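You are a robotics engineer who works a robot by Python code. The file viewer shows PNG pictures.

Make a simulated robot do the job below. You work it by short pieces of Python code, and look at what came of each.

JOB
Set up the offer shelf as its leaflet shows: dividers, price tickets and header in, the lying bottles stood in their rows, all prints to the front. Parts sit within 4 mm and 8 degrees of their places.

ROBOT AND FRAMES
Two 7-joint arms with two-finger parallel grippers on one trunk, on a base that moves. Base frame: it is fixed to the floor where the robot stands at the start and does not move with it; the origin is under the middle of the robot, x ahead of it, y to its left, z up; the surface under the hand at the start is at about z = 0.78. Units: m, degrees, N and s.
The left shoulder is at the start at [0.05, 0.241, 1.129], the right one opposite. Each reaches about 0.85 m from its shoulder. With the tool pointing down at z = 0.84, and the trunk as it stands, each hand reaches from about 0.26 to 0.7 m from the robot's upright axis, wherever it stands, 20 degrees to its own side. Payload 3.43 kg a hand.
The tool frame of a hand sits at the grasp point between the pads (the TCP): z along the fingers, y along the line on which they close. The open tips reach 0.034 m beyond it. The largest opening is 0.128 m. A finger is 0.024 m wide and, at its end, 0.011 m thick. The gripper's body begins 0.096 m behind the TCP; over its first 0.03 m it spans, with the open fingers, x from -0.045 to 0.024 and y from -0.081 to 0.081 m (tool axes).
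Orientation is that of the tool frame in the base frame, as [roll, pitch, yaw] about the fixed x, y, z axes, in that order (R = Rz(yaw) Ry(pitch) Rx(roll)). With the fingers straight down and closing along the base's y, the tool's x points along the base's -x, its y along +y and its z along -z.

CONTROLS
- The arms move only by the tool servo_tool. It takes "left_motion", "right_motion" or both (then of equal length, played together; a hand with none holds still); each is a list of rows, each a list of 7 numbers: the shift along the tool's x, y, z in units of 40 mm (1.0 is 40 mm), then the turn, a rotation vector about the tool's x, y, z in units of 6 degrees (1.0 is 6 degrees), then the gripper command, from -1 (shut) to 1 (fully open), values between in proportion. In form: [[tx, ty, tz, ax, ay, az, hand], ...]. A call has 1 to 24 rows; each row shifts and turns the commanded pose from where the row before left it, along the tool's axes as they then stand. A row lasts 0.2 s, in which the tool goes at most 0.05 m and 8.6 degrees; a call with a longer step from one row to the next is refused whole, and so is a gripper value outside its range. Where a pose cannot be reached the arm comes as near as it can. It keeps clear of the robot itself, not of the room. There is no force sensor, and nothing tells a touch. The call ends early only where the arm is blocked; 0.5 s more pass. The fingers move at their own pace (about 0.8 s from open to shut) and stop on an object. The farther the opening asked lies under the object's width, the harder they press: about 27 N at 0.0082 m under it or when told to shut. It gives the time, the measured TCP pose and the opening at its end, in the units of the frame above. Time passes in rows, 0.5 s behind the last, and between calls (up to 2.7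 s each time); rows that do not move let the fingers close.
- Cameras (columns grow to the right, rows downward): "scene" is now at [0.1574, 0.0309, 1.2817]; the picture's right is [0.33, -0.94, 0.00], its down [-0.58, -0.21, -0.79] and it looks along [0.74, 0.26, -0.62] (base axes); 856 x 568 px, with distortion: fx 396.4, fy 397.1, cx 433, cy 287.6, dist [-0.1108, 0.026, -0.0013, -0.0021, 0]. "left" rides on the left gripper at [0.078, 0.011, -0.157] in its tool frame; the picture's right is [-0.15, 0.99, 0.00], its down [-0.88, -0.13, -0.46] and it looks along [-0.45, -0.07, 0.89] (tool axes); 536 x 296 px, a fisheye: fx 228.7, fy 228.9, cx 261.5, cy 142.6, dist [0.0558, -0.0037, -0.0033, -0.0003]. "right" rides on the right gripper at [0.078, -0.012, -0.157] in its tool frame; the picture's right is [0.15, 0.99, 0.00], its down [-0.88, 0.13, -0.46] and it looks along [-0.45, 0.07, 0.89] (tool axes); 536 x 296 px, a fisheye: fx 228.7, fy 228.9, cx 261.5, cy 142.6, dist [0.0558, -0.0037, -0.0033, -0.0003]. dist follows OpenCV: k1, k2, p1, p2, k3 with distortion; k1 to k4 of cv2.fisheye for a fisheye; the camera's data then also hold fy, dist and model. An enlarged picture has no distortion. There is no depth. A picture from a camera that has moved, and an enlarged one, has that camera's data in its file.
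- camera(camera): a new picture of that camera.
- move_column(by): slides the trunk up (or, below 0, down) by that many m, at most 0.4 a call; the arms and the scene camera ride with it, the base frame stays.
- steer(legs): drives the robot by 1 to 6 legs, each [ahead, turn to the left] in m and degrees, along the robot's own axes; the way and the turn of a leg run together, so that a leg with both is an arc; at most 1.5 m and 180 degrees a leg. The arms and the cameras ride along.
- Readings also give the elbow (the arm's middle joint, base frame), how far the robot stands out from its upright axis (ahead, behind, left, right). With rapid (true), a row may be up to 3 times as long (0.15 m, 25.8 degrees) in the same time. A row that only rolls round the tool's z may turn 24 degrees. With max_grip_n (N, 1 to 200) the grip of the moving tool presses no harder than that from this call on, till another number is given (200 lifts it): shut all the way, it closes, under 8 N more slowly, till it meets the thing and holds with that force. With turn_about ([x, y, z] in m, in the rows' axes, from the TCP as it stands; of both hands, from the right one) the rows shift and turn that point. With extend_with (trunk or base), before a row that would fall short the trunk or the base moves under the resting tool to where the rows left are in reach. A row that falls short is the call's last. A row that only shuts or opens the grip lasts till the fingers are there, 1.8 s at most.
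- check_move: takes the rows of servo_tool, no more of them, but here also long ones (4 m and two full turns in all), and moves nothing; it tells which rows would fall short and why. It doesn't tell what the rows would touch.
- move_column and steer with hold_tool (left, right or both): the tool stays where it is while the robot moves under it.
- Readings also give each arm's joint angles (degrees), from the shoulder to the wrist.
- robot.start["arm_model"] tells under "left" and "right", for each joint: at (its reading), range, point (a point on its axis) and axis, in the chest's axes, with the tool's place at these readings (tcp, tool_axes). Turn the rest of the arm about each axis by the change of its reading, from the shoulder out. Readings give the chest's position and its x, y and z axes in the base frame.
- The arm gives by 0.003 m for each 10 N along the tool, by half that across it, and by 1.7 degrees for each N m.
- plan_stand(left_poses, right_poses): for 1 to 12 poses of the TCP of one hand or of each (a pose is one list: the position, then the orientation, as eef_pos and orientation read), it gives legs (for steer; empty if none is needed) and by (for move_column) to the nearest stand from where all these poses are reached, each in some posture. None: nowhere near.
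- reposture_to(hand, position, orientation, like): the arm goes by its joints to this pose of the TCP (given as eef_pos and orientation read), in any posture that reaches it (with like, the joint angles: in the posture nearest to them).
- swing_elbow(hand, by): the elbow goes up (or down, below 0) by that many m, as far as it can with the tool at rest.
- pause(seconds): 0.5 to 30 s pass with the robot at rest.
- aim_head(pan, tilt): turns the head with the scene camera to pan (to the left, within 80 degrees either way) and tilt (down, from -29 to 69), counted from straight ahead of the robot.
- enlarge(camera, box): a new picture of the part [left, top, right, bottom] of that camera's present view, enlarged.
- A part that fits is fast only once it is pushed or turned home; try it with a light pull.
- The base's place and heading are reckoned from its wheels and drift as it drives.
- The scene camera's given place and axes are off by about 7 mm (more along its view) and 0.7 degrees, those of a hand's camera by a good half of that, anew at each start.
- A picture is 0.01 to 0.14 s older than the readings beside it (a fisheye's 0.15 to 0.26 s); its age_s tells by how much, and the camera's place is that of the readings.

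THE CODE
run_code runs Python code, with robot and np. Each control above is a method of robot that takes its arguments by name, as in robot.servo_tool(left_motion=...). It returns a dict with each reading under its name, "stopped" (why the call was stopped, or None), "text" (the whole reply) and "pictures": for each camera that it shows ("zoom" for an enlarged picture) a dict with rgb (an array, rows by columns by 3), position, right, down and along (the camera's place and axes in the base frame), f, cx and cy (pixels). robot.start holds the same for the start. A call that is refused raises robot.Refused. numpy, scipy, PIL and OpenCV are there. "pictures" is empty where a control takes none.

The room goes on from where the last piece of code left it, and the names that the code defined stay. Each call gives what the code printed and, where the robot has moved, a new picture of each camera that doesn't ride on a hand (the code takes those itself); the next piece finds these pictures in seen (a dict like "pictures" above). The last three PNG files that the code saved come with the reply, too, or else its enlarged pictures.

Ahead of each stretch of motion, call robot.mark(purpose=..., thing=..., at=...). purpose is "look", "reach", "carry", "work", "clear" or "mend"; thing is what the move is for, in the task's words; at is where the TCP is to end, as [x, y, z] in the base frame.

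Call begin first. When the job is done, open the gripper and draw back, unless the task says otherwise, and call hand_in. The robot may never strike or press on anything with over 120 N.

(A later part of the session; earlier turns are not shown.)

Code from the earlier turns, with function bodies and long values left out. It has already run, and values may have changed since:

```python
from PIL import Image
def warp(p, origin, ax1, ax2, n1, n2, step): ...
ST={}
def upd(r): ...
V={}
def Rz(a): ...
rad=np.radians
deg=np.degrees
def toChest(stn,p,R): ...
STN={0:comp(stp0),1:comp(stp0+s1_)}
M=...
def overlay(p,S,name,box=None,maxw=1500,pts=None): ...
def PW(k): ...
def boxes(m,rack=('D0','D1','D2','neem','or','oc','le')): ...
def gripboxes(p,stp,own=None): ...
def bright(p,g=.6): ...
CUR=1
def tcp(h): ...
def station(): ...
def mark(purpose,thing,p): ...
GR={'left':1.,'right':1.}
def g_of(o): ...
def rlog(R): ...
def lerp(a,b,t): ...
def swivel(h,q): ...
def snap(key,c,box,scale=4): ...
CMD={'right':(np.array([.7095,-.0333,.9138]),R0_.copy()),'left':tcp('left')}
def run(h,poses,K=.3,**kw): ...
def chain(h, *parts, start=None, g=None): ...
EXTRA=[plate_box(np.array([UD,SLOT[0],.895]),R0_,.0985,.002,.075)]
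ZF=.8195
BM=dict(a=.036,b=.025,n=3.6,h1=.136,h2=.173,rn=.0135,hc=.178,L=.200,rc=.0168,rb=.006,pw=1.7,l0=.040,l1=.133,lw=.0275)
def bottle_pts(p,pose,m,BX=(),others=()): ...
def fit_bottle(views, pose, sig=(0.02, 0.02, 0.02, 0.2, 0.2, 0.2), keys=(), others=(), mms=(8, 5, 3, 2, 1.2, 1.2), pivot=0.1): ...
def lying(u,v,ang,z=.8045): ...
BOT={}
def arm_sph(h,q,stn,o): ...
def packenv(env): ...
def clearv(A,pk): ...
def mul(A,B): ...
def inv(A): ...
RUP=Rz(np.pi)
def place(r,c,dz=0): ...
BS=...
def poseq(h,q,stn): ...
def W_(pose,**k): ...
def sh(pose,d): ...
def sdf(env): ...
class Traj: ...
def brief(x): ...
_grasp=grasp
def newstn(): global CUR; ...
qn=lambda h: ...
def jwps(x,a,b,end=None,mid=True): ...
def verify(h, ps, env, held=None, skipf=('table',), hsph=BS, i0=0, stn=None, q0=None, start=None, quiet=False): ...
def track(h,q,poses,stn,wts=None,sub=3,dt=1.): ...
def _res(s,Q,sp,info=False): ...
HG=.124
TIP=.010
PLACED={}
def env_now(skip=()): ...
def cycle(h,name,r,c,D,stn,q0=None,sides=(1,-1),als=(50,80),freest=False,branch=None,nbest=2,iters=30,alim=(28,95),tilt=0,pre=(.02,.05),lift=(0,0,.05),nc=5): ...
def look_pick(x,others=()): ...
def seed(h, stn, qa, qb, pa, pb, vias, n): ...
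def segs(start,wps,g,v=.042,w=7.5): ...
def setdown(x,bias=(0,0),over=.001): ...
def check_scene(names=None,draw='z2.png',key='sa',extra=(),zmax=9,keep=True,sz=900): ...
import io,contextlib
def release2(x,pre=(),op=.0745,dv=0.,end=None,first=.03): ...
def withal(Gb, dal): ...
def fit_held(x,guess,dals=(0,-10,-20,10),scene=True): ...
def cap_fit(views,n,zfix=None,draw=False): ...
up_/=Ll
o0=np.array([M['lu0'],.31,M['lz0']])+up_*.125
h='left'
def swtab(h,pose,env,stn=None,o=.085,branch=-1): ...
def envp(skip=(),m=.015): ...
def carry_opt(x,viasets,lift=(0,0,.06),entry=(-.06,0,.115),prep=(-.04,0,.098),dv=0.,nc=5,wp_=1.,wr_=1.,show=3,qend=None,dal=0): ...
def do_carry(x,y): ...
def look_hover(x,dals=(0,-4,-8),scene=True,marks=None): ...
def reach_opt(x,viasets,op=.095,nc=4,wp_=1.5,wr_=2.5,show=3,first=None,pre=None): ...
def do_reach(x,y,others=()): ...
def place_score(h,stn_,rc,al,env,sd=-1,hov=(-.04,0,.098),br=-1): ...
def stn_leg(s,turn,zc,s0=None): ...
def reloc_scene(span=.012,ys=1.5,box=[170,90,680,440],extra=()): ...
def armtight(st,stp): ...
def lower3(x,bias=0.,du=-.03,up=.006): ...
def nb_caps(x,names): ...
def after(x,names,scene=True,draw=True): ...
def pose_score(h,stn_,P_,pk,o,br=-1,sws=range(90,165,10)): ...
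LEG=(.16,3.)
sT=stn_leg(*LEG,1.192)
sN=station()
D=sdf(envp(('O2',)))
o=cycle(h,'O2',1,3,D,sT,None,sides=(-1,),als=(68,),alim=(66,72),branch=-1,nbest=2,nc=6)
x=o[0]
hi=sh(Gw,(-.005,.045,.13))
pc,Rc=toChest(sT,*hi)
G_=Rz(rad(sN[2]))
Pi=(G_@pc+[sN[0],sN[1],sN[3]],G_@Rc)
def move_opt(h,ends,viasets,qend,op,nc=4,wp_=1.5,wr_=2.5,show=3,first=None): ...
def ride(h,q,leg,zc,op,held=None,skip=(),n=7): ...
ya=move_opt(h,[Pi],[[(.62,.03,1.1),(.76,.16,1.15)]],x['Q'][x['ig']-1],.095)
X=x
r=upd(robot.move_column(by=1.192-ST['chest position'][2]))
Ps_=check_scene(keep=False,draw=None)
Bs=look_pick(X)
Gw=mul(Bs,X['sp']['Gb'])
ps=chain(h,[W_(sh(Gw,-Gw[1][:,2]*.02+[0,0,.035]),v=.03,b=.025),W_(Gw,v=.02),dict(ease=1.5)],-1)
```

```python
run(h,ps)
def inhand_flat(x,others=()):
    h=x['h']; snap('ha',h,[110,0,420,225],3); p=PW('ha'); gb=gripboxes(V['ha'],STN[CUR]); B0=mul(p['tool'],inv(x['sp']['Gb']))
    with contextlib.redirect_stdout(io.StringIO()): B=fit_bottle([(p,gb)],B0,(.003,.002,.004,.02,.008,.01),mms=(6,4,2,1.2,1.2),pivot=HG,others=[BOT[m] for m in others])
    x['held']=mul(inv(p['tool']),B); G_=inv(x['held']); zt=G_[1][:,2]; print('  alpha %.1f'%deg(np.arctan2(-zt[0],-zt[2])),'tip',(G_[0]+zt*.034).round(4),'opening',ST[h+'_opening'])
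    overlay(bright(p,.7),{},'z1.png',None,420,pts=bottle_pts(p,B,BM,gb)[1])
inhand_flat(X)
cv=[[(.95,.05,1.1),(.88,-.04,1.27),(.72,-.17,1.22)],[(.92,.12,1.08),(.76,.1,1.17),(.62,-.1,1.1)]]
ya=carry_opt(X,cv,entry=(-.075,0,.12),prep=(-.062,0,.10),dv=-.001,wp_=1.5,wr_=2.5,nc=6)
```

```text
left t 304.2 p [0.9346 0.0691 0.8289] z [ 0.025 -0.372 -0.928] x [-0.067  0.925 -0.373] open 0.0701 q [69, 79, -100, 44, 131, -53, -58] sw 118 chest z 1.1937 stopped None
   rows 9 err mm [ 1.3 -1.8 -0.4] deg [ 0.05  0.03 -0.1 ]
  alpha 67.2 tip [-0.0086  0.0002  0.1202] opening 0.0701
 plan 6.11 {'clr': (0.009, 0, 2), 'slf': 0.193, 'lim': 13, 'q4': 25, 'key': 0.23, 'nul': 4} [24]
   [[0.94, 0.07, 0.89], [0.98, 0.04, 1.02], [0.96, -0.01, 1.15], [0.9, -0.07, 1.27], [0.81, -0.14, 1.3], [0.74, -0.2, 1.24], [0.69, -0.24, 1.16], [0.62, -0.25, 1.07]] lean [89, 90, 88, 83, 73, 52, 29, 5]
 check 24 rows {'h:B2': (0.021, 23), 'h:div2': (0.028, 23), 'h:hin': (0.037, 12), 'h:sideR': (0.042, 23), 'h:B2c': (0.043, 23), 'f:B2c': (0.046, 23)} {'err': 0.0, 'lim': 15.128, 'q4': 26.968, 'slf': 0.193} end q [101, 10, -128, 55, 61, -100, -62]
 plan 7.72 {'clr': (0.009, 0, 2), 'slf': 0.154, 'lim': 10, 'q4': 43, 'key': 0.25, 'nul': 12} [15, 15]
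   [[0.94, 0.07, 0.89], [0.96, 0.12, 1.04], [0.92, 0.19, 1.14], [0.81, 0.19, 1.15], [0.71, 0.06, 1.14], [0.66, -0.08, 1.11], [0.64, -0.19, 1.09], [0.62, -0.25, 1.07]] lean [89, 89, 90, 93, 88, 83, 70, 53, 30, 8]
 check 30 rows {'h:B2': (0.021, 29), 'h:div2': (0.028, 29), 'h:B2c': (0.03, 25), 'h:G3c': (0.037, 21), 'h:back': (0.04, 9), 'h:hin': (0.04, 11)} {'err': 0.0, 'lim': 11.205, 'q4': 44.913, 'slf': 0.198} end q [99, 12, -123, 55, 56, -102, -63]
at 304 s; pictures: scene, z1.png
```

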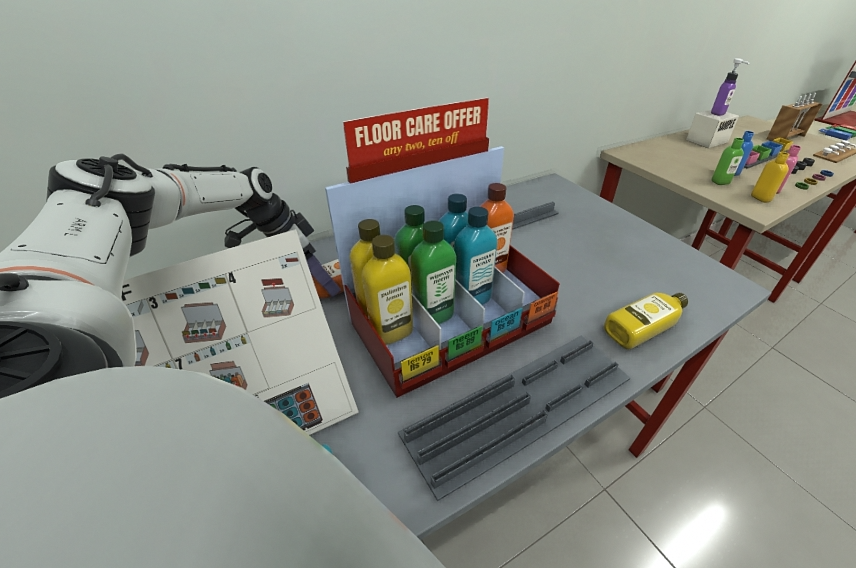

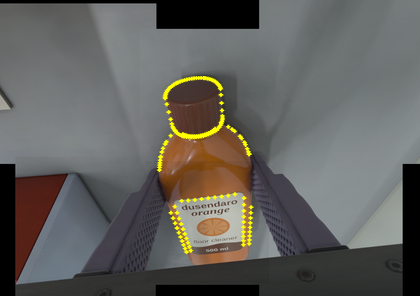

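```python
ps=sum(ya[0]['S'],[]); s=verify(h,[(p_,R,g_of(.072)) for p_,R,g in ps],env_now(('O2',)),inv(withal(inv(X['held']),-7)),i0=4)
s2=verify(h,[(p_,R,g_of(.072)) for p_,R,g in ps[:19]],env_now(('O2',)),inv(withal(inv(X['held']),-7)),i0=4,quiet=True); print(s2)
assert s>.008 and s2>.02
do_carry(X,ya[0]); look_hover(X,(0,-4,-8))
```

```text
check 24 rows {'h:B2': (0.014, 23), 'h:div2': (0.027, 23), 'h:hin': (0.027, 12), 'h:B2c': (0.038, 23), 'h:sideR': (0.041, 23), 'h:O1c': (0.043, 19)} {'err': 0.0, 'lim': 15.128, 'q4': 26.968, 'slf': 0.193} end q [101, 10, -128, 55, 61, -100, -62]
0.027
left t 310.1 p [ 0.6229 -0.248   1.0548] z [ 0.921 -0.003 -0.391] x [0.391 0.006 0.921] open 0.0701 q [100, 11, -122, 54, 56, -102, -63] sw 122 chest z 1.1928 stopped None
   rows 24 err mm [-2.3 -1.4  1.9] deg [-0.04  0.24  0.09]
   ha shift mm [ 1.7 -1.1 -1.1] deg [-0.14 -0.06  0.1 ] n 89 med 0.3
   caps: shift mm [ 0.1  0.1 -1.6] deg [ 0.16  0.14 -0.01] [('G1', 42, np.float64(0.09)), ('B3', 42, np.float64(0.06)), ('Y2', 44, np.float64(0.11)), ('Y3', 44, np.float64(0.2)), ('G3', 42, np.float64(0.14))] edges 0.19
   sa shift mm [0.3 0.3 0.4] deg [ 0.06 -0.01 -0.06] n 81 med 0.08
[(157, 0.44), (59, 0.6)] alpha 67.6 tip [-0.0087  0.0001  0.1205] bottom minus place mm [-64.2  -3.5  98.8] turn [-0.06  0.69 -0.46]
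at 310 s; pictures: scene, z1.png
```

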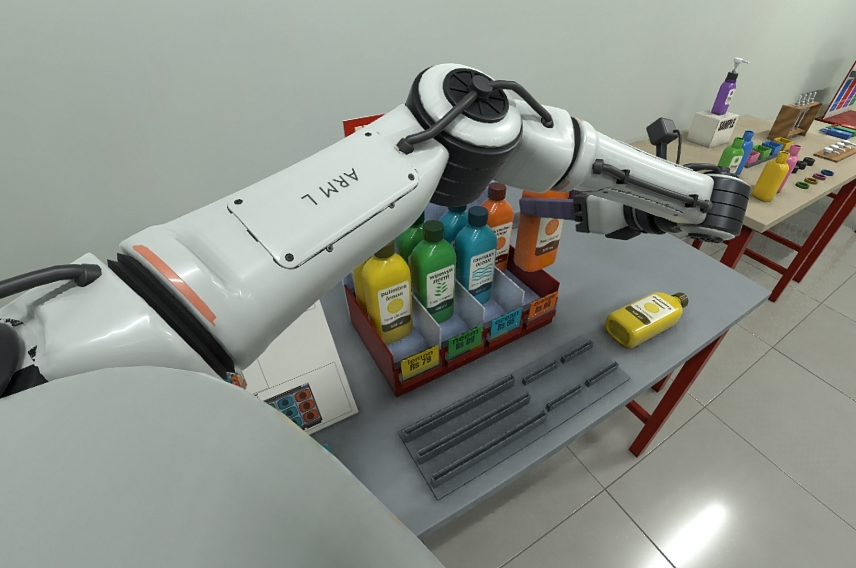

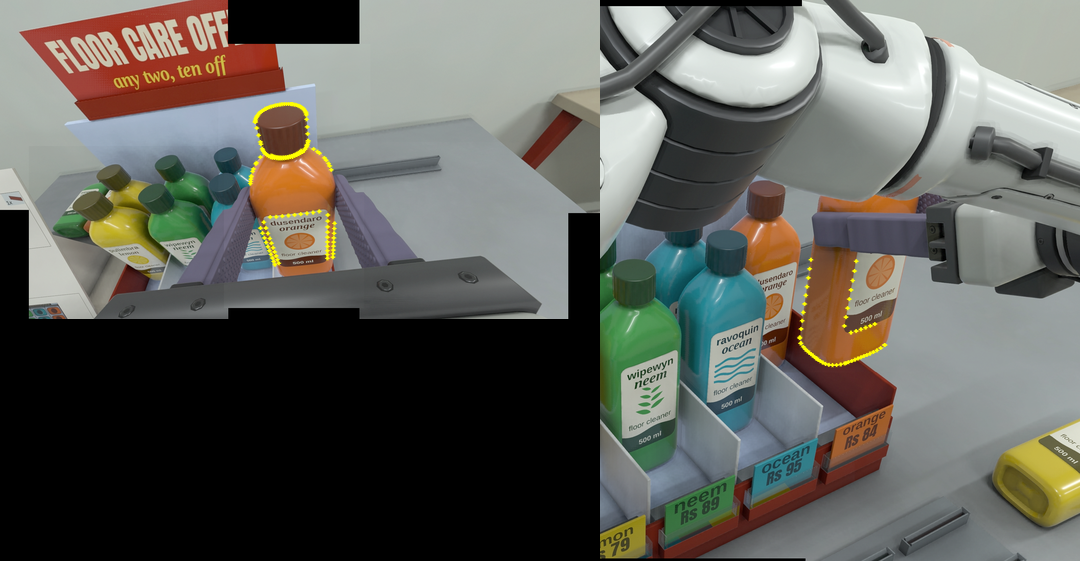

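```python
lower3(X,-.001,du=-.028); look_hover(X,(0,),marks=['Y2','B3','G1','Y3','G3','B2'])
```

```text
check 8 rows {'f:B2': (0.0, 5), 'h:sideR': (0.003, 7), 'h:div2': (0.005, 3), 'h:B2': (0.011, 7), 'f:B2c': (0.018, 5), 'h:B2c': (0.028, 5)} {'err': 0.0, 'lim': 13.478, 'q4': 44.237, 'slf': 0.197} end q [88, 11, -124, 44, 52, -94, -60]
Traceback (most recent call last):
  File "code203", line 1, in <module>
    lower3(X,-.001,du=-.028); look_hover(X,(0,),marks=['Y2','B3','G1','Y3','G3','B2'])
    ~~~~~~^^^^^^^^^^^^^^^^^^
  File "code194", line 4, in lower3
    s=verify(h,[(p,R,g_of(.072)) for p,R,g in ps],env_now((x['name'],)),x['held']); assert s>0; run(h,ps,K=0)
                                                                                           ^^^
AssertionError
at 310 s; pictures: none, as the robot has not moved
```

```python
lower3(X,-.001,du=-.038); look_hover(X,(0,),marks=['Y2','B3','G1','Y3','G3','B2'])
```

```text
check 8 rows {'f:B2': (0.003, 7), 'h:sideR': (0.003, 7), 'h:div2': (0.005, 3), 'h:B2': (0.012, 7), 'h:front': (0.022, 5), 'f:B2c': (0.023, 5)} {'err': 0.0, 'lim': 13.44, 'q4': 44.732, 'slf': 0.195} end q [88, 10, -125, 45, 52, -95, -60]
left t 312.1 p [ 0.6512 -0.2441  0.9592] z [ 0.928  0.008 -0.373] x [0.373 0.007 0.928] open 0.0701 q [89, 10, -126, 47, 54, -95, -58] sw 124 chest z 1.1925 stopped None
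   rows 8 err mm [1.9 2.7 0.2] deg [ 0.13 -0.48  0.01]
   ha shift mm [-0.8  1.9 -0.4] deg [-0.01  0.01  0.02] n 52 med 0.09
   caps: shift mm [ 0.3 -0.  -0.2] deg [ 0.01 -0.02 -0.  ] [('Y2', 44, np.float64(0.15)), ('B3', 43, np.float64(0.05)), ('G1', 44, np.float64(0.14)), ('Y3', 11, np.float64(0.06)), ('G3', 44, np.float64(0.23)), ('B2', 44, np.float64(0.21))] edges 0.24
   sa shift mm [0.2 0.  0.3] deg [ 0.03 -0.01 -0.06] n 43 med 0.03
[(158, 0.42), (4, 0.69)] alpha 67.2 tip [-0.0087  0.0002  0.1202] bottom minus place mm [-34.6   4.    6.1] turn [ 0.19 -0.91  0.99]
at 312 s; pictures: scene, z1.png
```

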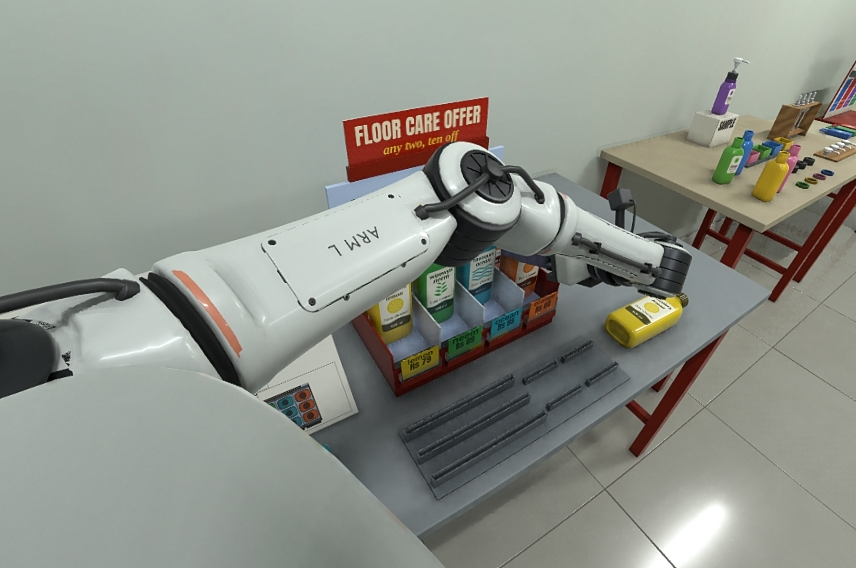

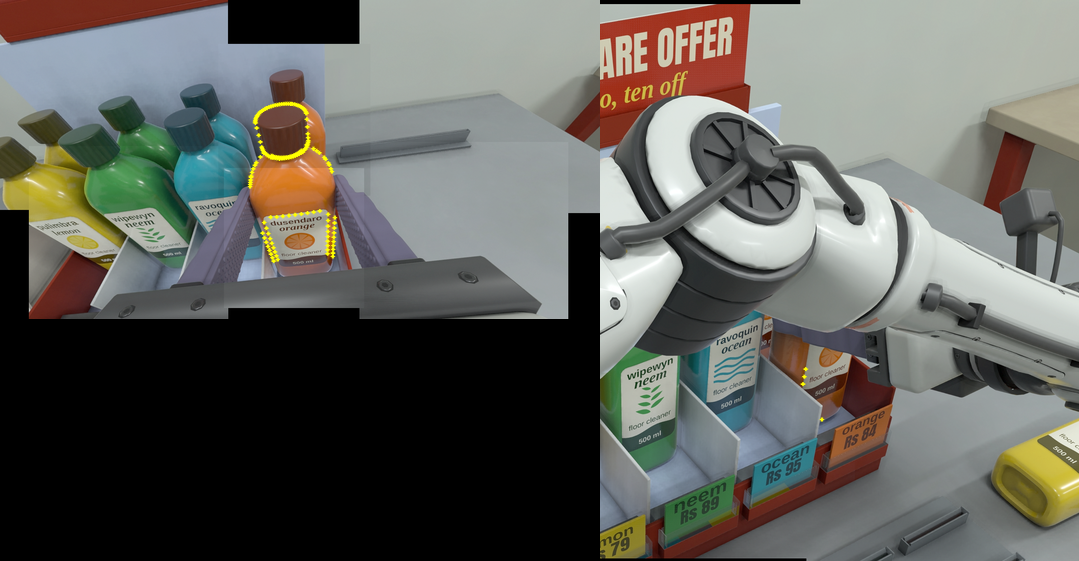

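```python
X['B']=(X['B'][0]+[-.0006,0,0],X['B'][1])
def slide_in(x,bias=(0,0),up=.003):
    h=x['h']; P=place(*x['rc']); d=P[0]+[bias[0],bias[1],up]-x['B'][0]; p=CMD[h]; print('  slide by',(d*1e3).round(1))
    run(h,chain(h,[W_(sh(p,(d[0]*.15,d[1],d[2]*.3)),v=.005,b=.002),W_(sh(p,d),v=.007),dict(ease=1.)]),K=0)
slide_in(X,(0,-.001)); look_hover(X,(0,)); nb_caps(X,['B2'])
```

```text
slide by [35.2 -5.  -3.1]
left t 313.9 p [ 0.6846 -0.2494  0.9556] z [ 0.927  0.01  -0.375] x [0.375 0.006 0.927] open 0.0701 q [87, 12, -124, 41, 51, -91, -63] sw 122 chest z 1.1857 stopped None
   rows 7 err mm [ 0.1  2.5 -0.3] deg [ 0.21 -0.38  0.09]
   ha shift mm [ 0.8 -0.1  1.2] deg [-0.06 -0.21 -0.04] n 39 med 0.09
   caps: shift mm [ 0.8 -0.  -0.3] deg [ 0.01 -0.07 -0.03] [('G1', 44, np.float64(0.27)), ('B3', 43, np.float64(0.15)), ('Y2', 17, np.float64(0.3)), ('O1', 43, np.float64(0.03)), ('G3', 44, np.float64(0.18))] edges 0.2
   sa shift mm [0.3 0.  0.4] deg [ 0.04 -0.01 -0.06] n 26 med 0.06
[(174, 0.36)] alpha 67.3 tip [-0.0088  0.0002  0.1202] bottom minus place mm [ 1.1 -3.3  4.1] turn [ 0.15 -1.    0.55]
   neighbour B2 (array([-0.7, -3.3, -0.7]), [45])
at 314 s; pictures: scene, z1.png
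```

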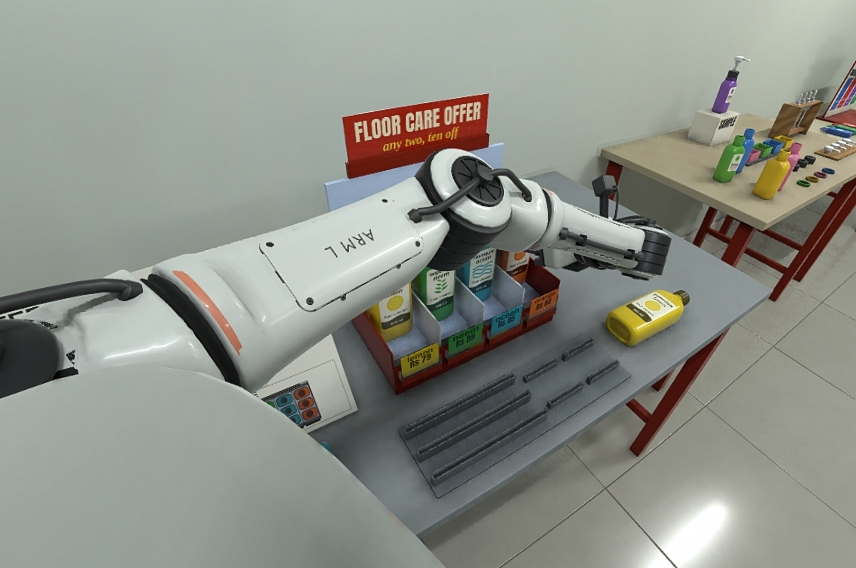

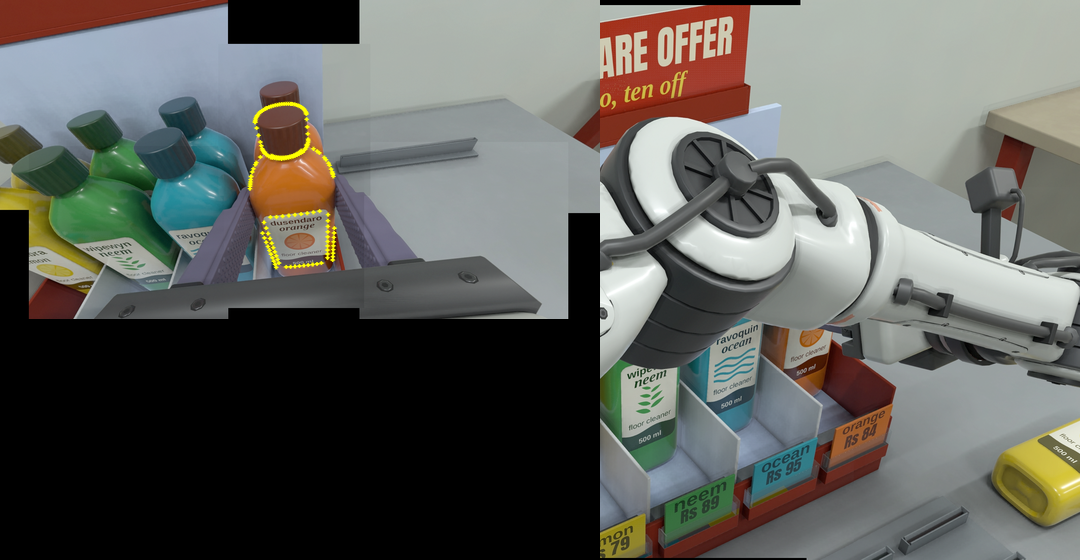

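```python
run(h,setdown(X,bias=(.0005,-.0005),over=.0005),K=0); look_hover(X,(0,),scene=False); nb_caps(X,['B2'])
```

```text
set down by mm [-0.6  2.8 -4.1]
left t 315.5 p [ 0.6848 -0.2477  0.953 ] z [ 0.93   0.013 -0.368] x [0.368 0.007 0.93 ] open 0.0701 q [87, 12, -124, 42, 50, -92, -62] sw 122 chest z 1.1858 stopped None
   rows 3 err mm [0.9 1.3 1.7] deg [ 0.22 -0.78  0.29]
   ha shift mm [-0.5  1.  -0.8] deg [-0.06  0.04 -0.05] n 37 med 0.13
   caps: shift mm [ 2.  -0.  -0.3] deg [ 0.03 -0.03 -0.12] [('G1', 44, np.float64(0.3)), ('B3', 43, np.float64(0.16)), ('Y2', 16, np.float64(0.24)), ('O1', 44, np.float64(0.03)), ('G3', 44, np.float64(0.14))] edges 0.19
[(165, 0.43)] alpha 67.1 tip [-0.0086  0.0001  0.1202] bottom minus place mm [ 2.1 -0.5 -0.5] turn [ 0.17 -1.29  0.53]
   neighbour B2 (array([-0.7, -3.5, -0.7]), [45])
at 316 s; pictures: scene, z1.png
```

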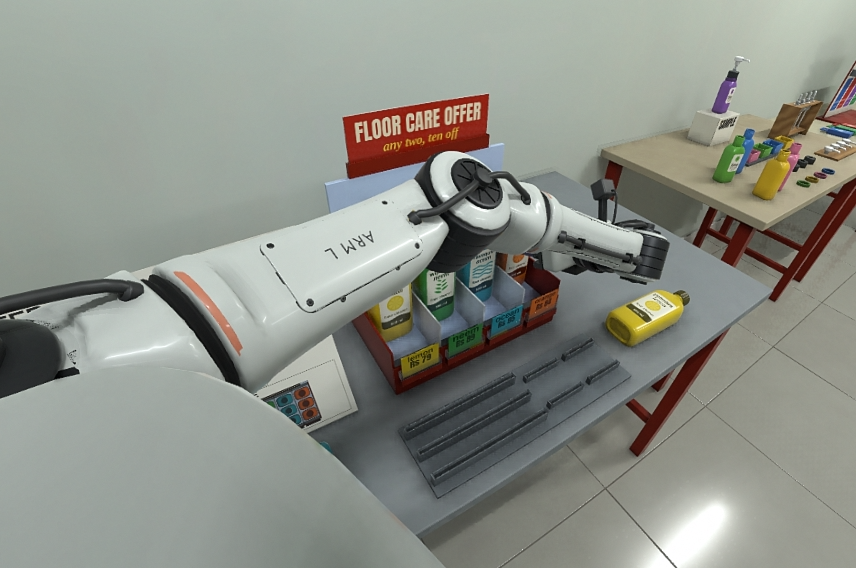

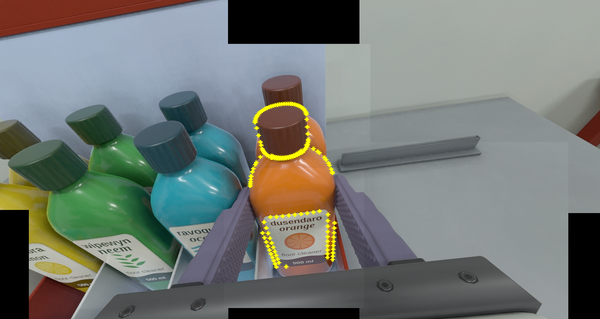

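```python
release2(X,op=.076,end=sh(CMD[h],(-.07,0,.06)))
vs=after(X,['O2','B2'])
for n in ('O2','B2'): print(deg(rlog(BOT[n][1]@RUP.T)).round(1)); BOT[n]=(BOT[n][0],RUP)
```

```text
left t 317.8 p [ 0.6123 -0.2437  1.0117] z [ 0.928 -0.003 -0.373] x [0.373 0.009 0.928] open 0.0759 q [94, 10, -120, 54, 52, -104, -60] sw 119 chest z 1.1857 stopped None
   rows 8 err mm [-1.6  5.3  0.4] deg [-0.24 -0.49 -0.52]
   ha shift mm [ 0.9 -0.  -0.5] deg [-0.15  0.02 -0.06] n 138 med 0.13
   caps: shift mm [ 0.4 -0.2  0. ] deg [0.01 0.04 0.06] [('G1', 43, np.float64(0.07)), ('B3', 44, np.float64(0.05)), ('Y2', 43, np.float64(0.06)), ('O1', 46, np.float64(0.09)), ('Y3', 43, np.float64(0.07)), ('G3', 44, np.float64(0.11))] edges 0.17
   sa shift mm [ 0.1 -0.5  0.8] deg [0.09 0.02 0.01] n 92 med 0.12
   O2 off mm [-0.7 -1.  -0.6] yaw 0.0 (200, 0.36), (34, 0.5)]
   B2 off mm [-1.7 -1.5  0.5] yaw 2.0 (104, 1.14), (32, 0.73)]
   cap O2 [-0.4 -1.1 -0.7] [43]
   cap B2 [-0.   0.1 -0.7] [27]
[ 0. -0.  0.]
[-0. -0.  2.]
at 318 s; pictures: scene, z1.png
```

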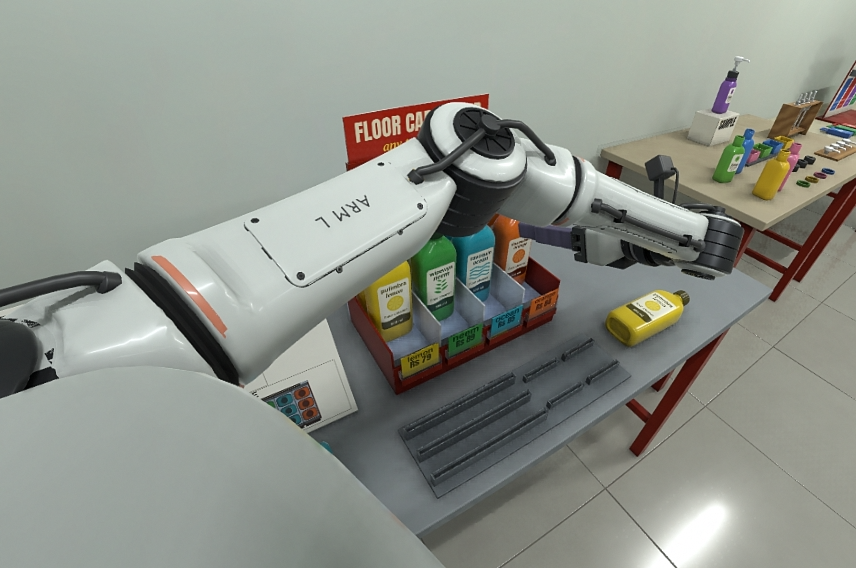

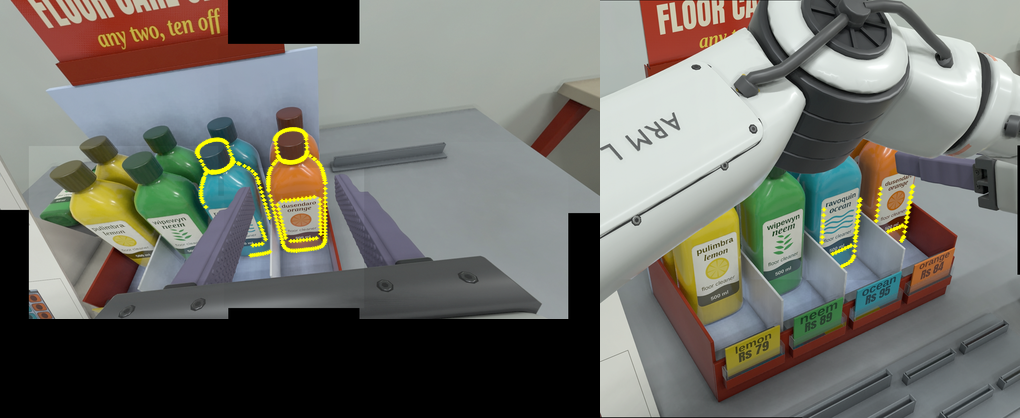

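```python
ims={k:warp(PW(k),o0+np.array([0,-.02,0])-up_*.04,[0,-1,0],-up_,1200,800,.0001) for k in ('s0','s1')}
from scipy.ndimage import gaussian_filter
for k,im in ims.items():
    g=im.astype(float).max(2); cs=[]
    for j in range(4):
        for i in range(3):
            x0,y0=200+j*264,220+i*177; y_,x_=np.mgrid[y0-75:y0+75,x0-75:x0+75]; sub=g[y0-75:y0+75,x0-75:x0+75]
            sat=(im.astype(float).max(2)-im.astype(float).min(2))[y0-75:y0+75,x0-75:x0+75]
            c=np.array([x0,y0],float)
            for it in range(6):
                rr=np.hypot(x_-c[0],y_-c[1]); ring=np.median(sub[(rr>62)&(rr<70)]); core=np.median(sub[rr<35]); w=np.clip((ring-sub)/(ring-core),0,1)*(rr<62); w=(w>.5)*1.; c=np.array([(w*x_).sum(),(w*y_).sum()])/w.sum()
            cs.append(c)
    cs=np.array(cs).reshape(4,3,2); sc=85/np.diff(cs[:,:,0],axis=0).mean(); print(k,'scale',sc.round(4),'row pitch',(np.diff(cs[:,:,1],axis=1)*sc).round(2).tolist())
    # bars' inner edges, in the strips beside the bottles' corners
    for j in range(4):
        xm=cs[j,1,0]; pr=im[:,int(xm-105):int(xm-90)].astype(float)[...,2].mean(1)+im[:,int(xm+90):int(xm+105)].astype(float)[...,2].mean(1); d=np.gradient(gaussian_filter(pr,1.5)); ym=cs[j,1,1]
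        a=int(ym-87/sc); b=int(ym+87/sc); f=lambda a,s:(lambda k_:k_+(s*d[k_+1]-s*d[k_-1])/(2*(2*s*d[k_]-s*d[k_+1]-s*d[k_-1])))(a-10+int(np.argmax(s*d[a-10:a+11])))
        print('   lane',j,'back bar %.2f front bar %.2f from the middle cap'%((ym-f(a,1))*sc,(f(b,-1)-ym)*sc))
Image.fromarray(ims['s0']).save('z1.png')
```

```text
s0 scale 0.321 row pitch [[56.82, 56.96], [57.34, 56.8], [57.09, 56.51], [56.9, 56.94]]
   lane 0 back bar 85.32 front bar 86.60 from the middle cap
   lane 1 back bar 86.05 front bar 85.89 from the middle cap
   lane 2 back bar 85.71 front bar 86.08 from the middle cap
   lane 3 back bar 85.89 front bar 86.12 from the middle cap
s1 scale 0.3212 row pitch [[57.13, 56.87], [57.29, 56.83], [57.09, 56.88], [56.95, 56.94]]
   lane 0 back bar 85.54 front bar 86.42 from the middle cap
   lane 1 back bar 85.62 front bar 86.39 from the middle cap
   lane 2 back bar 85.72 front bar 86.41 from the middle cap
   lane 3 back bar 85.91 front bar 86.03 from the middle cap
at 318 s; pictures: z1.png
```

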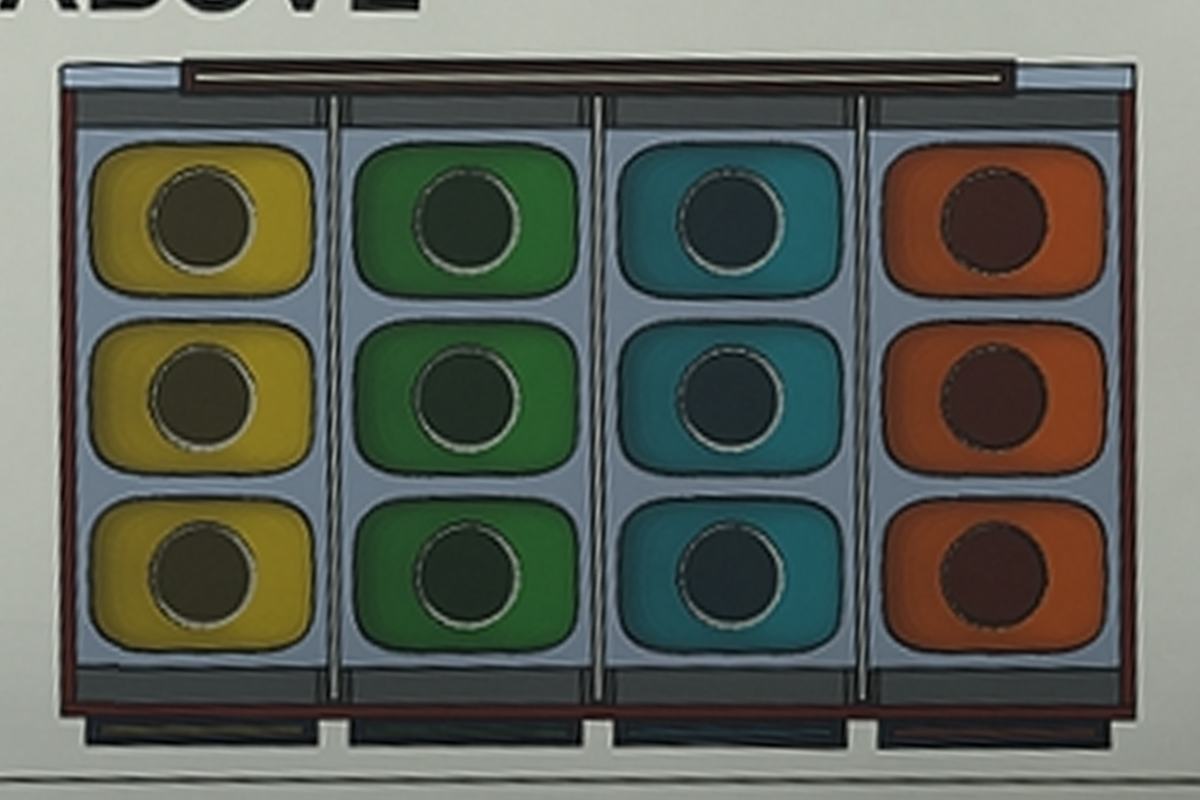

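```python
stn=station(); print(stn); GR_rel=GR[h]
env=env_now(('O3',))
for al in (86,90,94,98):
    for sd in (1,-1): print(al,sd,swtab(h,mul(BOT['O3'],_grasp('body',al,sd,0,HG,TIP)),env,o=.08))
for al in (86,90,94,98):
    for sd in (1,-1): print('place',al,sd,place_score(h,stn,(2,3),al,env,sd,hov=(-.02,0,.095)))
```

```text
[  0.1433   0.3044 -76.7958   1.1857]
86 1 ['80:-2/m24 q1 28', '90:4/m24 q1 32', '100:10/m24 q1 39', '110:16/m24 q1 49', '120:22/m24 q1 61', '130:27/m24 q1 73', '140:31/m13 q1 82']
86 -1 ['80:-2/m10 q1 28', '90:4/m11 q1 32', '100:10/m10 q1 39', '110:16/m10 q1 49', '120:22/m9 q1 61', '130:27/m8 q1 73', '140:31/m6 q1 82']
90 1 ['80:-6/m32 q1 0', '90:4/m36 q1 0', '100:14/m39 q1 4', '110:23/m39 q1 20', '120:31/m39 q1 66', '130:38/m1 q1 104', '140:45/m1 q1 -64', '150:50/m4 q1 -61', '160:53/m3 q1 -62']
90 -1 ['80:-6/m18 q1 0', '90:4/m19 q1 0', '100:14/m19 q1 4', '110:23/m18 q1 20', '120:31/m17 q1 66', '130:38/m1 q1 104', '140:45/m1 q1 -64', '150:50/m4 q1 -61', '160:53/m3 q1 -62']
94 1 ['80:-11/m35 q1 -16', '90:0/m39 q1 -22', '100:12/m36 q1 -29', '110:24/m24 q1 -41', '120:35/m49 q1 40', '130:43/m41 q1 -24', '140:49/m31 q1 -34', '150:54/m22 q1 -41', '160:57/m10 q1 -47']
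94 -1 ['80:-11/m23 q1 -16', '90:0/m24 q1 -22', '100:12/m25 q1 -29', '110:24/m24 q1 -41', '120:35/m23 q1 40', '130:43/m21 q1 -24', '140:49/m18 q1 -34', '150:54/m14 q1 -41', '160:57/m9 q1 -47']
98 1 ['80:-17/m37 q1 -27', '90:-3/m29 q1 -36', '100:10/m16 q1 -49', '110:23/m15 q1 108', '120:33/m52 q1 58', '130:42/m49 q1 7', '140:49/m38 q1 -15', '150:53/m26 q1 -28', '160:55/m13 q1 -37']
98 -1 ['80:-17/m28 q1 -27', '90:-3/m29 q1 -36', '100:10/m16 q1 -49', '110:23/m15 q1 108', '120:33/m29 q1 58', '130:42/m27 q1 7', '140:49/m24 q1 -15', '150:53/m19 q1 -28', '160:55/m13 q1 -37']
place 86 1 ([15, 8, 8], [125, 135, 135], [77, 0, -129, 30, 39, -100, 121], np.float64(0.045))
place 86 -1 ([15, 8, 8], [125, 135, 135], [77, 0, -129, 30, 39, -100, -59], np.float64(0.082))
place 90 1 ([10, 7, 7], [90, 135, 135], [67, -1, -95, 22, 0, -101, 113], np.float64(0.031))
place 90 -1 ([10, 7, 7], [90, 135, 135], [67, -1, -95, 22, 0, -101, -67], np.float64(0.068))
place 94 1 None
place 94 -1 None
place 98 1 None
place 98 -1 None
at 318 s; pictures: none, as the robot has not moved
```

```python
D=sdf(envp(('O3',))); o=cycle(h,'O3',2,3,D,stn,qn(h),sides=(-1,),als=(87,),alim=(86,89),branch=-1,nbest=3,nc=6,pre=(.02,.045))
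for x in o: brief(x); print(np.array([poseq(h,q,stn)[0] for q in x['Q']]).round(2).tolist(),[round(swivel(h,q)) for q in x['Q']],x['Q'][:,0].round().astype(int).tolist())
X=o[0]; av=[[(.64,-.13,1.12),(.78,.08,1.18),(.92,.18,1.03)],[(.70,-.2,1.22),(.88,-.05,1.25),(.96,.12,1.05)]]
ra=reach_opt(X,av,op=.081)
```

```text
O3 9.41 side -1 al 87 [] {'clr': (0.017, 5, 2), 'slf': 0.14, 'lim': 8, 'q4': 29, 'key': 0.41, 'nul': 12} [82, 81, -124, 32, 127, -71, -161] [78, -2, -137, 29, 47, -98, -57]
[[0.61, -0.24, 1.01], [0.62, -0.18, 1.06], [0.68, -0.05, 1.13], [0.77, 0.12, 1.16], [0.9, 0.18, 1.05], [0.96, 0.24, 0.89], [0.96, 0.24, 0.83], [0.96, 0.24, 0.88], [0.97, 0.18, 0.98], [0.97, 0.14, 1.09], [0.96, 0.11, 1.21], [0.85, 0.02, 1.29], [0.72, -0.13, 1.25], [0.66, -0.23, 1.15], [0.56, -0.27, 1.05], [0.59, -0.25, 1.04], [0.63, -0.25, 1.01], [0.63, -0.25, 0.94], [0.59, -0.25, 1.0]] [119, 98, 76, 51, 65, 106, 130, 111, 81, 61, 53, 65, 89, 113, 133, 135, 134, 133, 133] [94, 107, 114, 123, 116, 100, 82, 97, 111, 119, 125, 135, 131, 122, 97, 93, 90, 78, 87]
   O3 14.54 side -1 al 87 [] {'clr': (0.008, 10, 32), 'slf': 0.036, 'lim': 9, 'q4': 29, 'key': 0.4, 'nul': 13} [84, 81, -128, 31, 130, -71, -162] [78, -2, -137, 29, 47, -98, -57]
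[[0.61, -0.24, 1.01], [0.64, -0.2, 1.14], [0.74, -0.01, 1.22], [0.87, 0.11, 1.17], [0.93, 0.15, 1.01], [0.96, 0.24, 0.89], [0.96, 0.24, 0.83], [0.96, 0.24, 0.88], [0.97, 0.26, 0.91], [0.97, 0.33, 0.94], [0.95, 0.42, 0.94], [0.41, 0.11, 1.13], [0.47, -0.06, 1.07], [0.53, -0.19, 1.05], [0.56, -0.26, 1.05], [0.59, -0.25, 1.04], [0.63, -0.25, 1.01], [0.63, -0.25, 0.95], [0.59, -0.25, 1.0]] [119, 100, 66, 52, 76, 108, 133, 114, 111, 106, 96, 107, 107, 119, 134, 136, 135, 133, 133] [94, 114, 130, 131, 120, 103, 84, 100, 104, 110, 115, 135, 122, 115, 98, 93, 90, 78, 87]
   O3 19.31 side -1 al 87 [] {'clr': (-0.005, 3, 20), 'slf': 0.038, 'lim': 8, 'q4': 21, 'key': 0.42, 'nul': 12} [84, 81, -126, 32, 129, -71, -161] [78, -2, -137, 29, 47, -98, -57]
[[0.61, -0.24, 1.01], [0.62, -0.2, 1.06], [0.66, -0.09, 1.12], [0.76, 0.06, 1.17], [0.85, 0.2, 1.0], [0.96, 0.24, 0.89], [0.96, 0.24, 0.83], [0.96, 0.24, 0.88], [0.99, 0.42, 0.96], [0.94, 0.6, 0.97], [0.8, 0.75, 0.98], [0.41, 0.15, 1.02], [0.46, -0.03, 0.98], [0.52, -0.18, 0.98], [0.56, -0.26, 1.04], [0.59, -0.25, 1.04], [0.63, -0.25, 1.01], [0.63, -0.25, 0.94], [0.59, -0.25, 1.0]] [119, 100, 82, 57, 70, 107, 132, 113, 76, 71, 80, 91, 97, 110, 133, 135, 134, 133, 133] [94, 107, 114, 123, 114, 103, 84, 99, 113, 101, 97, 103, 102, 104, 97, 93, 90, 78, 87]
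 plan 4.9 {'clr': (0.018, 5, 2), 'slf': 0.201, 'lim': 12, 'q4': 34, 'key': 0.16, 'nul': 2} [24] [[0.69, -0.23, 1.17], [0.8, -0.15, 1.26], [0.91, -0.03, 1.16], [0.96, 0.1, 1.04], [0.96, 0.24, 0.89]]
 check 24 rows {'f:G2': (0.029, 23), 'f:O3': (0.03, 23), 'f:B2c': (0.038, 2), 'f:O2c': (0.04, 2), 'f:hin': (0.044, 7), 'f:O3c': (0.049, 23)} {'err': 0.0, 'lim': 12.14, 'q4': 37.775, 'slf': 0.196} end q [104, 87, -124, 38, 108, -81, -156]
 check 5 rows {'f:G2': (-0.0, 4), 'f:G2c': (0.031, 4), 'leaf': (0.032, 4), 'wall': (0.07, 0), 'G2': (0.093, 4), 'G2c': (0.103, 4)} {'err': 0.0, 'lim': 9.907, 'q4': 30.773, 'slf': 0.323} end q [80, 81, -123, 31, 128, -71, -162]
 plan 5.76 {'clr': (0.019, 5, 2), 'slf': 0.121, 'lim': 11, 'q4': 34, 'key': 0.15, 'nul': 3} [22] [[0.61, -0.16, 1.07], [0.68, -0.02, 1.11], [0.78, 0.11, 1.14], [0.95, 0.18, 1.05], [0.96, 0.24, 0.89]]
 check 22 rows {'f:G2': (0.029, 21), 'f:O3': (0.03, 21), 'f:back': (0.034, 13), 'f:B2c': (0.035, 2), 'f:G3c': (0.036, 5), 'f:hin': (0.039, 11)} {'err': 0.0, 'lim': 8.443, 'q4': 37.775, 'slf': 0.197} end q [106, 87, -126, 38, 108, -81, -156]
 check 5 rows {'f:G2': (-0.0, 4), 'f:G2c': (0.031, 4), 'leaf': (0.032, 4), 'wall': (0.07, 0), 'G2': (0.093, 4), 'G2c': (0.103, 4)} {'err': 0.0, 'lim': 9.897, 'q4': 30.773, 'slf': 0.323} end q [80, 81, -123, 31, 128, -71, -162]
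at 318 s; pictures: none, as the robot has not moved
```

```python
Bs=do_reach(X,ra[0],('G2',)); BOT['O3']=Bs
snap('hb',h,[80,0,440,240],3); p=PW('hb'); gb=gripboxes(V['hb'],STN[CUR])+boxes(M,())+EXTRA
Bo=fit_bottle([(p,gb)],BOT['O3'],(.0015,.005,.005,.02,.01,.005),others=[BOT['G2']],mms=(3,2,1.2))
Bg=fit_bottle([(p,gb)],BOT['G2'],(.0015,.005,.005,.02,.01,.005),others=[Bo],mms=(6,4,2,1.2))
for nm,B in (('O3',Bo),('G2',Bg)): print(nm,[(B[0]+B[1][:,2]*h_).round(4) for h_ in (.11,.124,.136)])
overlay(bright(p,.7),{},'z1.png',None,700,pts=np.vstack([bottle_pts(p,Bo,BM,gb,[Bg])[1],bottle_pts(p,Bg,BM,gb,[Bo])[1]]))
Ps_=check_scene(keep=False,draw=None,names=['B2','O2','G3'])
for n in ('B2','O2','G3'): print('  cap',n,cap_fit([Ps_[:2]],n,ZF-.0007))
```

```text
left t 323.8 p [0.9585 0.2398 0.896 ] z [-0.049  0.003 -0.999] x [ 0.998 -0.026 -0.049] open 0.0814 q [95, 88, -112, 38, 105, -82, -156] sw 107 chest z 1.1884 stopped None
   rows 24 err mm [-0.9  4.   2.2] deg [ 0.1  -0.29  0.27]
 bottle bottom [0.8313 0.2404 0.8056] cap [1.0202 0.2358 0.8018] axis [ 1.    -0.024 -0.02 ] label [ 0.02 -0.    1.  ] [(179, 0.47)]
  seen minus known mm [-1.8  1.5 -1.7] yaw [0.04 1.1  0.37]
 bottle bottom [0.8314 0.2403 0.8059] cap [1.0203 0.2359 0.8017] axis [ 0.999 -0.024 -0.022] label [ 0.022 -0.001  1.   ] [(178, 0.47)]
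 bottle bottom [0.8425 0.3273 0.8064] cap [1.0315 0.3266 0.8037] axis [ 1.    -0.003 -0.014] label [0.014 0.002 1.   ] [(141, 0.41)]
O3 [array([0.9413, 0.2377, 0.8034]), array([0.9553, 0.2374, 0.8031]), array([0.9673, 0.2371, 0.8029])]
G2 [array([0.9525, 0.3269, 0.8048]), array([0.9665, 0.3268, 0.8046]), array([0.9785, 0.3268, 0.8045])]
   sa shift mm [0.3 0.  0.5] deg [ 0.03  0.03 -0.01] n 210 med 0.14
   B2 off mm [-1.4  3.8 -0.3] yaw 0.1 (166, 0.5)]
   O2 off mm [-1.8 -0.1 -0.2] yaw -0.0 (162, 0.44)]
   G3 off mm [-3.6  0.5 -0.1] yaw 1.5 (189, 0.48)]
  cap B2 (array([-0.8,  3. , -0.7]), [42])
  cap O2 (array([-1.1, -1. , -0.7]), [43])
  cap G3 (array([-2.7, -0.2, -0.7]), [42])
at 324 s; pictures: scene, z1.png
```

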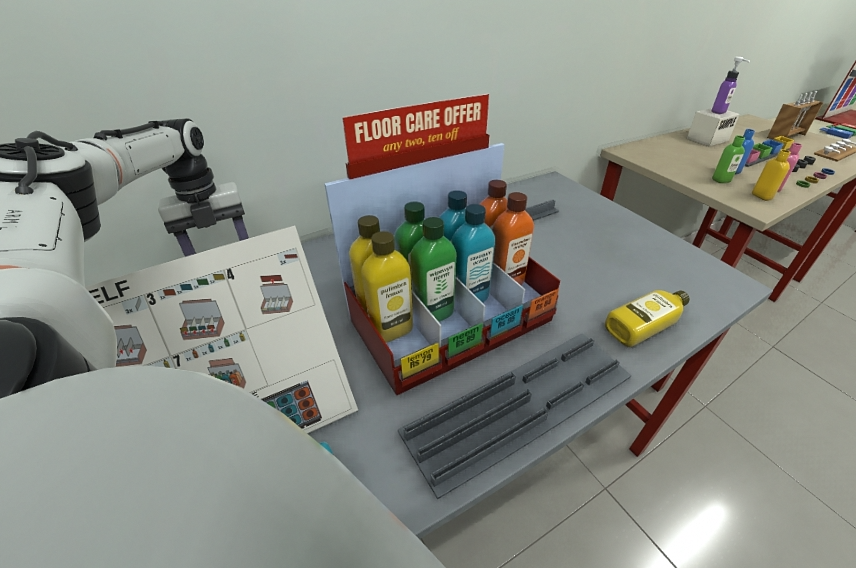

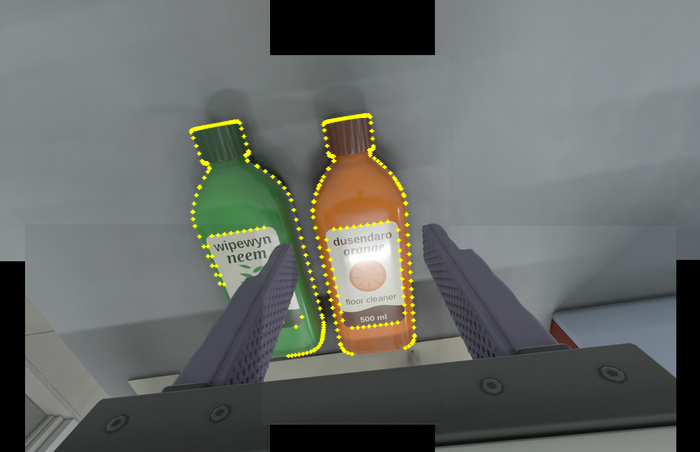

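```python
BOT['B2']=sh(place(1,2),(-.0008,.003,0)); BOT['O2']=sh(place(1,3),(-.0009,-.001,0))
fl=lambda B,z=.8045:lying(B[0][0],B[0][1],deg(np.arctan2(B[1][1,2],B[1][0,2])),z)
BOT['O3']=fl(Bo); BOT['G2']=fl(Bg); Gw=mul(BOT['O3'],sh(X['sp']['Gb'],(0,.0012,0))); CMD[h]=lerp(CMD[h],tcp(h),.4)
ps=chain(h,[W_(sh(Gw,(0,0,.035)),v=.022,b=.01),W_(Gw,v=.016),dict(ease=1.5)],-1); verify(h,[(p_,R,g_of(.081)) for p_,R,g in ps],env_now(('O3',)))
run(h,ps); inhand_flat(X,('G2',))
cv=[[(.97,.14,1.09),(.88,.0,1.28),(.68,-.2,1.2)],[(.93,.18,1.08),(.76,.1,1.17),(.6,-.1,1.1)]]
ya=carry_opt(X,cv,entry=(-.035,0,.135),prep=(-.018,0,.10),dv=0.,wp_=1.5,wr_=2.5,nc=6)
```

```text
check 7 rows {'f:G2': (0.001, 5), 'leaf': (0.03, 5), 'f:G2c': (0.033, 5), 'wall': (0.071, 0), 'G2': (0.093, 5), 'G2c': (0.103, 5)} {'err': 0.0, 'lim': 10.48, 'q4': 30.354, 'slf': 0.322} end q [76, 81, -116, 30, 127, -72, -161]
left t 326.6 p [0.9592 0.2342 0.8279] z [-0.052  0.005 -0.999] x [ 0.998 -0.026 -0.052] open 0.0703 q [75, 80, -116, 29, 127, -72, -162] sw 129 chest z 1.1884 stopped None
   rows 7 err mm [ 2.6 -2.  -0.6] deg [ 0.2  -0.05 -0.15]
  alpha 86.4 tip [-0.0116  0.      0.124 ] opening 0.0703
 plan 6.89 {'clr': (0.02, 7, 26), 'slf': 0.155, 'lim': 9, 'q4': 22, 'key': 0.36, 'nul': 14} [14, 16]
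   [[0.96, 0.23, 0.89], [0.98, 0.13, 1.02], [0.97, 0.08, 1.16], [0.92, 0.05, 1.29], [0.85, -0.05, 1.33], [0.76, -0.15, 1.27], [0.67, -0.23, 1.18], [0.6, -0.26, 1.08]] lean [90, 87, 79, 69, 58, 54, 46, 37, 24, 4]
 check 30 rows {'h:O2': (0.023, 29), 'h:O2c': (0.023, 25), 'h:div2': (0.028, 29), 'h:B2c': (0.029, 25), 'h:B2': (0.034, 29), 'h:hin': (0.038, 15)} {'err': 0.0, 'lim': 7.044, 'q4': 25.851, 'slf': 0.182} end q [93, 4, -132, 48, 47, -108, -59]
 plan 7.61 {'clr': (0.023, 0, 1), 'slf': 0.119, 'lim': 9, 'q4': 27, 'key': 0.44, 'nul': 14} [15, 14]
   [[0.96, 0.24, 0.89], [0.97, 0.17, 1.01], [0.94, 0.15, 1.14], [0.78, 0.12, 1.16], [0.68, 0.05, 1.13], [0.65, -0.09, 1.1], [0.63, -0.19, 1.08], [0.61, -0.26, 1.08]] lean [90, 89, 87, 83, 79, 75, 63, 44, 22, 1]
 check 29 rows {'h:O2': (0.023, 28), 'h:div2': (0.028, 28), 'h:O2c': (0.028, 24), 'h:B2c': (0.032, 21), 'h:B2': (0.034, 28), 'h:G3c': (0.037, 20)} {'err': 0.0, 'lim': 6.916, 'q4': 30.094, 'slf': 0.182} end q [93, 4, -131, 48, 46, -108, -59]
at 327 s; pictures: scene, z1.png
```

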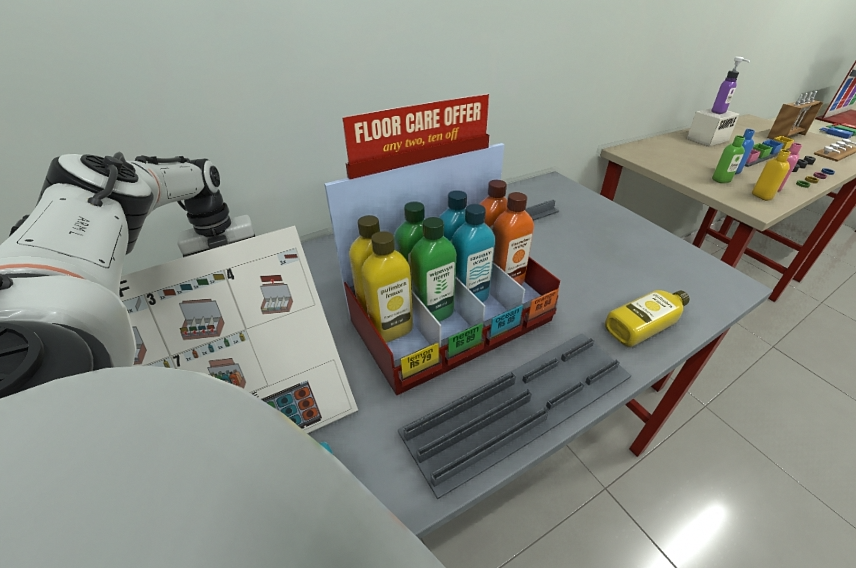

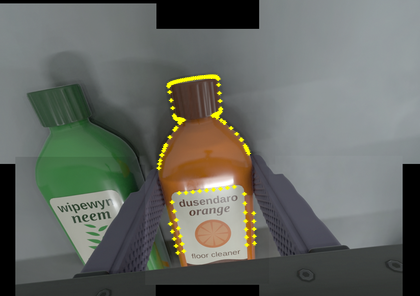

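```python
y=ya[1]; mark('carry','orange bottle',mul(place(2,3),inv(X['held']))[0])
run(h,y['S'][0]); h0=X['held']; B=fit_held(X,inv(h0),(0,-5),scene=True)
s=verify(h,[(p_,R,g_of(.072)) for p_,R,g in y['S'][1]],env_now(('O3',)),X['held']); assert s>.014
run(h,y['S'][1]); look_hover(X,(0,-3))
```

```text
left t 330.4 p [0.7341 0.0811 1.1512] z [ 0.234 -0.494 -0.838] x [0.972 0.133 0.193] open 0.0703 q [131, 104, -89, 117, 86, -100, -88] sw 57 chest z 1.1884 stopped None
   rows 15 err mm [0.4 1.8 1.1] deg [ 0.19 -0.01  0.09]
[(136, 0.75), (167, 0.81)] alpha 86.8 roll -0.7 side 0.5 tip [-0.0107 -0.0003  0.124 ] lowest 1.0704 axis [0.96 0.15 0.24] bottom [0.6202 0.0504 1.1015]
 check 14 rows {'h:O2': (0.023, 13), 'h:div2': (0.028, 13), 'h:O2c': (0.028, 9), 'h:B2c': (0.031, 6), 'h:B2': (0.034, 13), 'h:G3c': (0.037, 5)} {'err': 0.0, 'lim': 7.09, 'q4': 48.153, 'slf': 0.182} end q [93, 3, -132, 48, 47, -108, -59]
left t 333.7 p [ 0.6144 -0.2461  1.0488] z [ 0.997  0.007 -0.074] x [0.073 0.015 0.997] open 0.0703 q [93, 5, -128, 50, 44, -109, -60] sw 126 chest z 1.186 stopped None
   rows 14 err mm [ 1.8 -0.3  3.2] deg [-0.23  0.6   0.09]
   ha shift mm [ 0.  -1.9 -0.9] deg [-0.14  0.04 -0.34] n 64 med 0.16
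   caps: shift mm [-0.9  1.   0. ] deg [-0.01 -0.03 -0.21] [('G1', 43, np.float64(0.07)), ('B3', 35, np.float64(0.05)), ('Y2', 43, np.float64(0.07)), ('Y3', 44, np.float64(0.09)), ('B2', 18, np.float64(0.05)), ('G3', 44, np.float64(0.09))] edges 0.14
   sa shift mm [0.3 0.1 0.4] deg [ 0.07 -0.   -0.04] n 34 med 0.07
[(132, 0.46), (11, 0.44)] alpha 86.4 tip [-0.012   0.0001  0.1239] bottom minus place mm [-19.   -2.2 102.2] turn [-0.38  0.66 -0.26]
at 334 s; pictures: scene, z1.png
```

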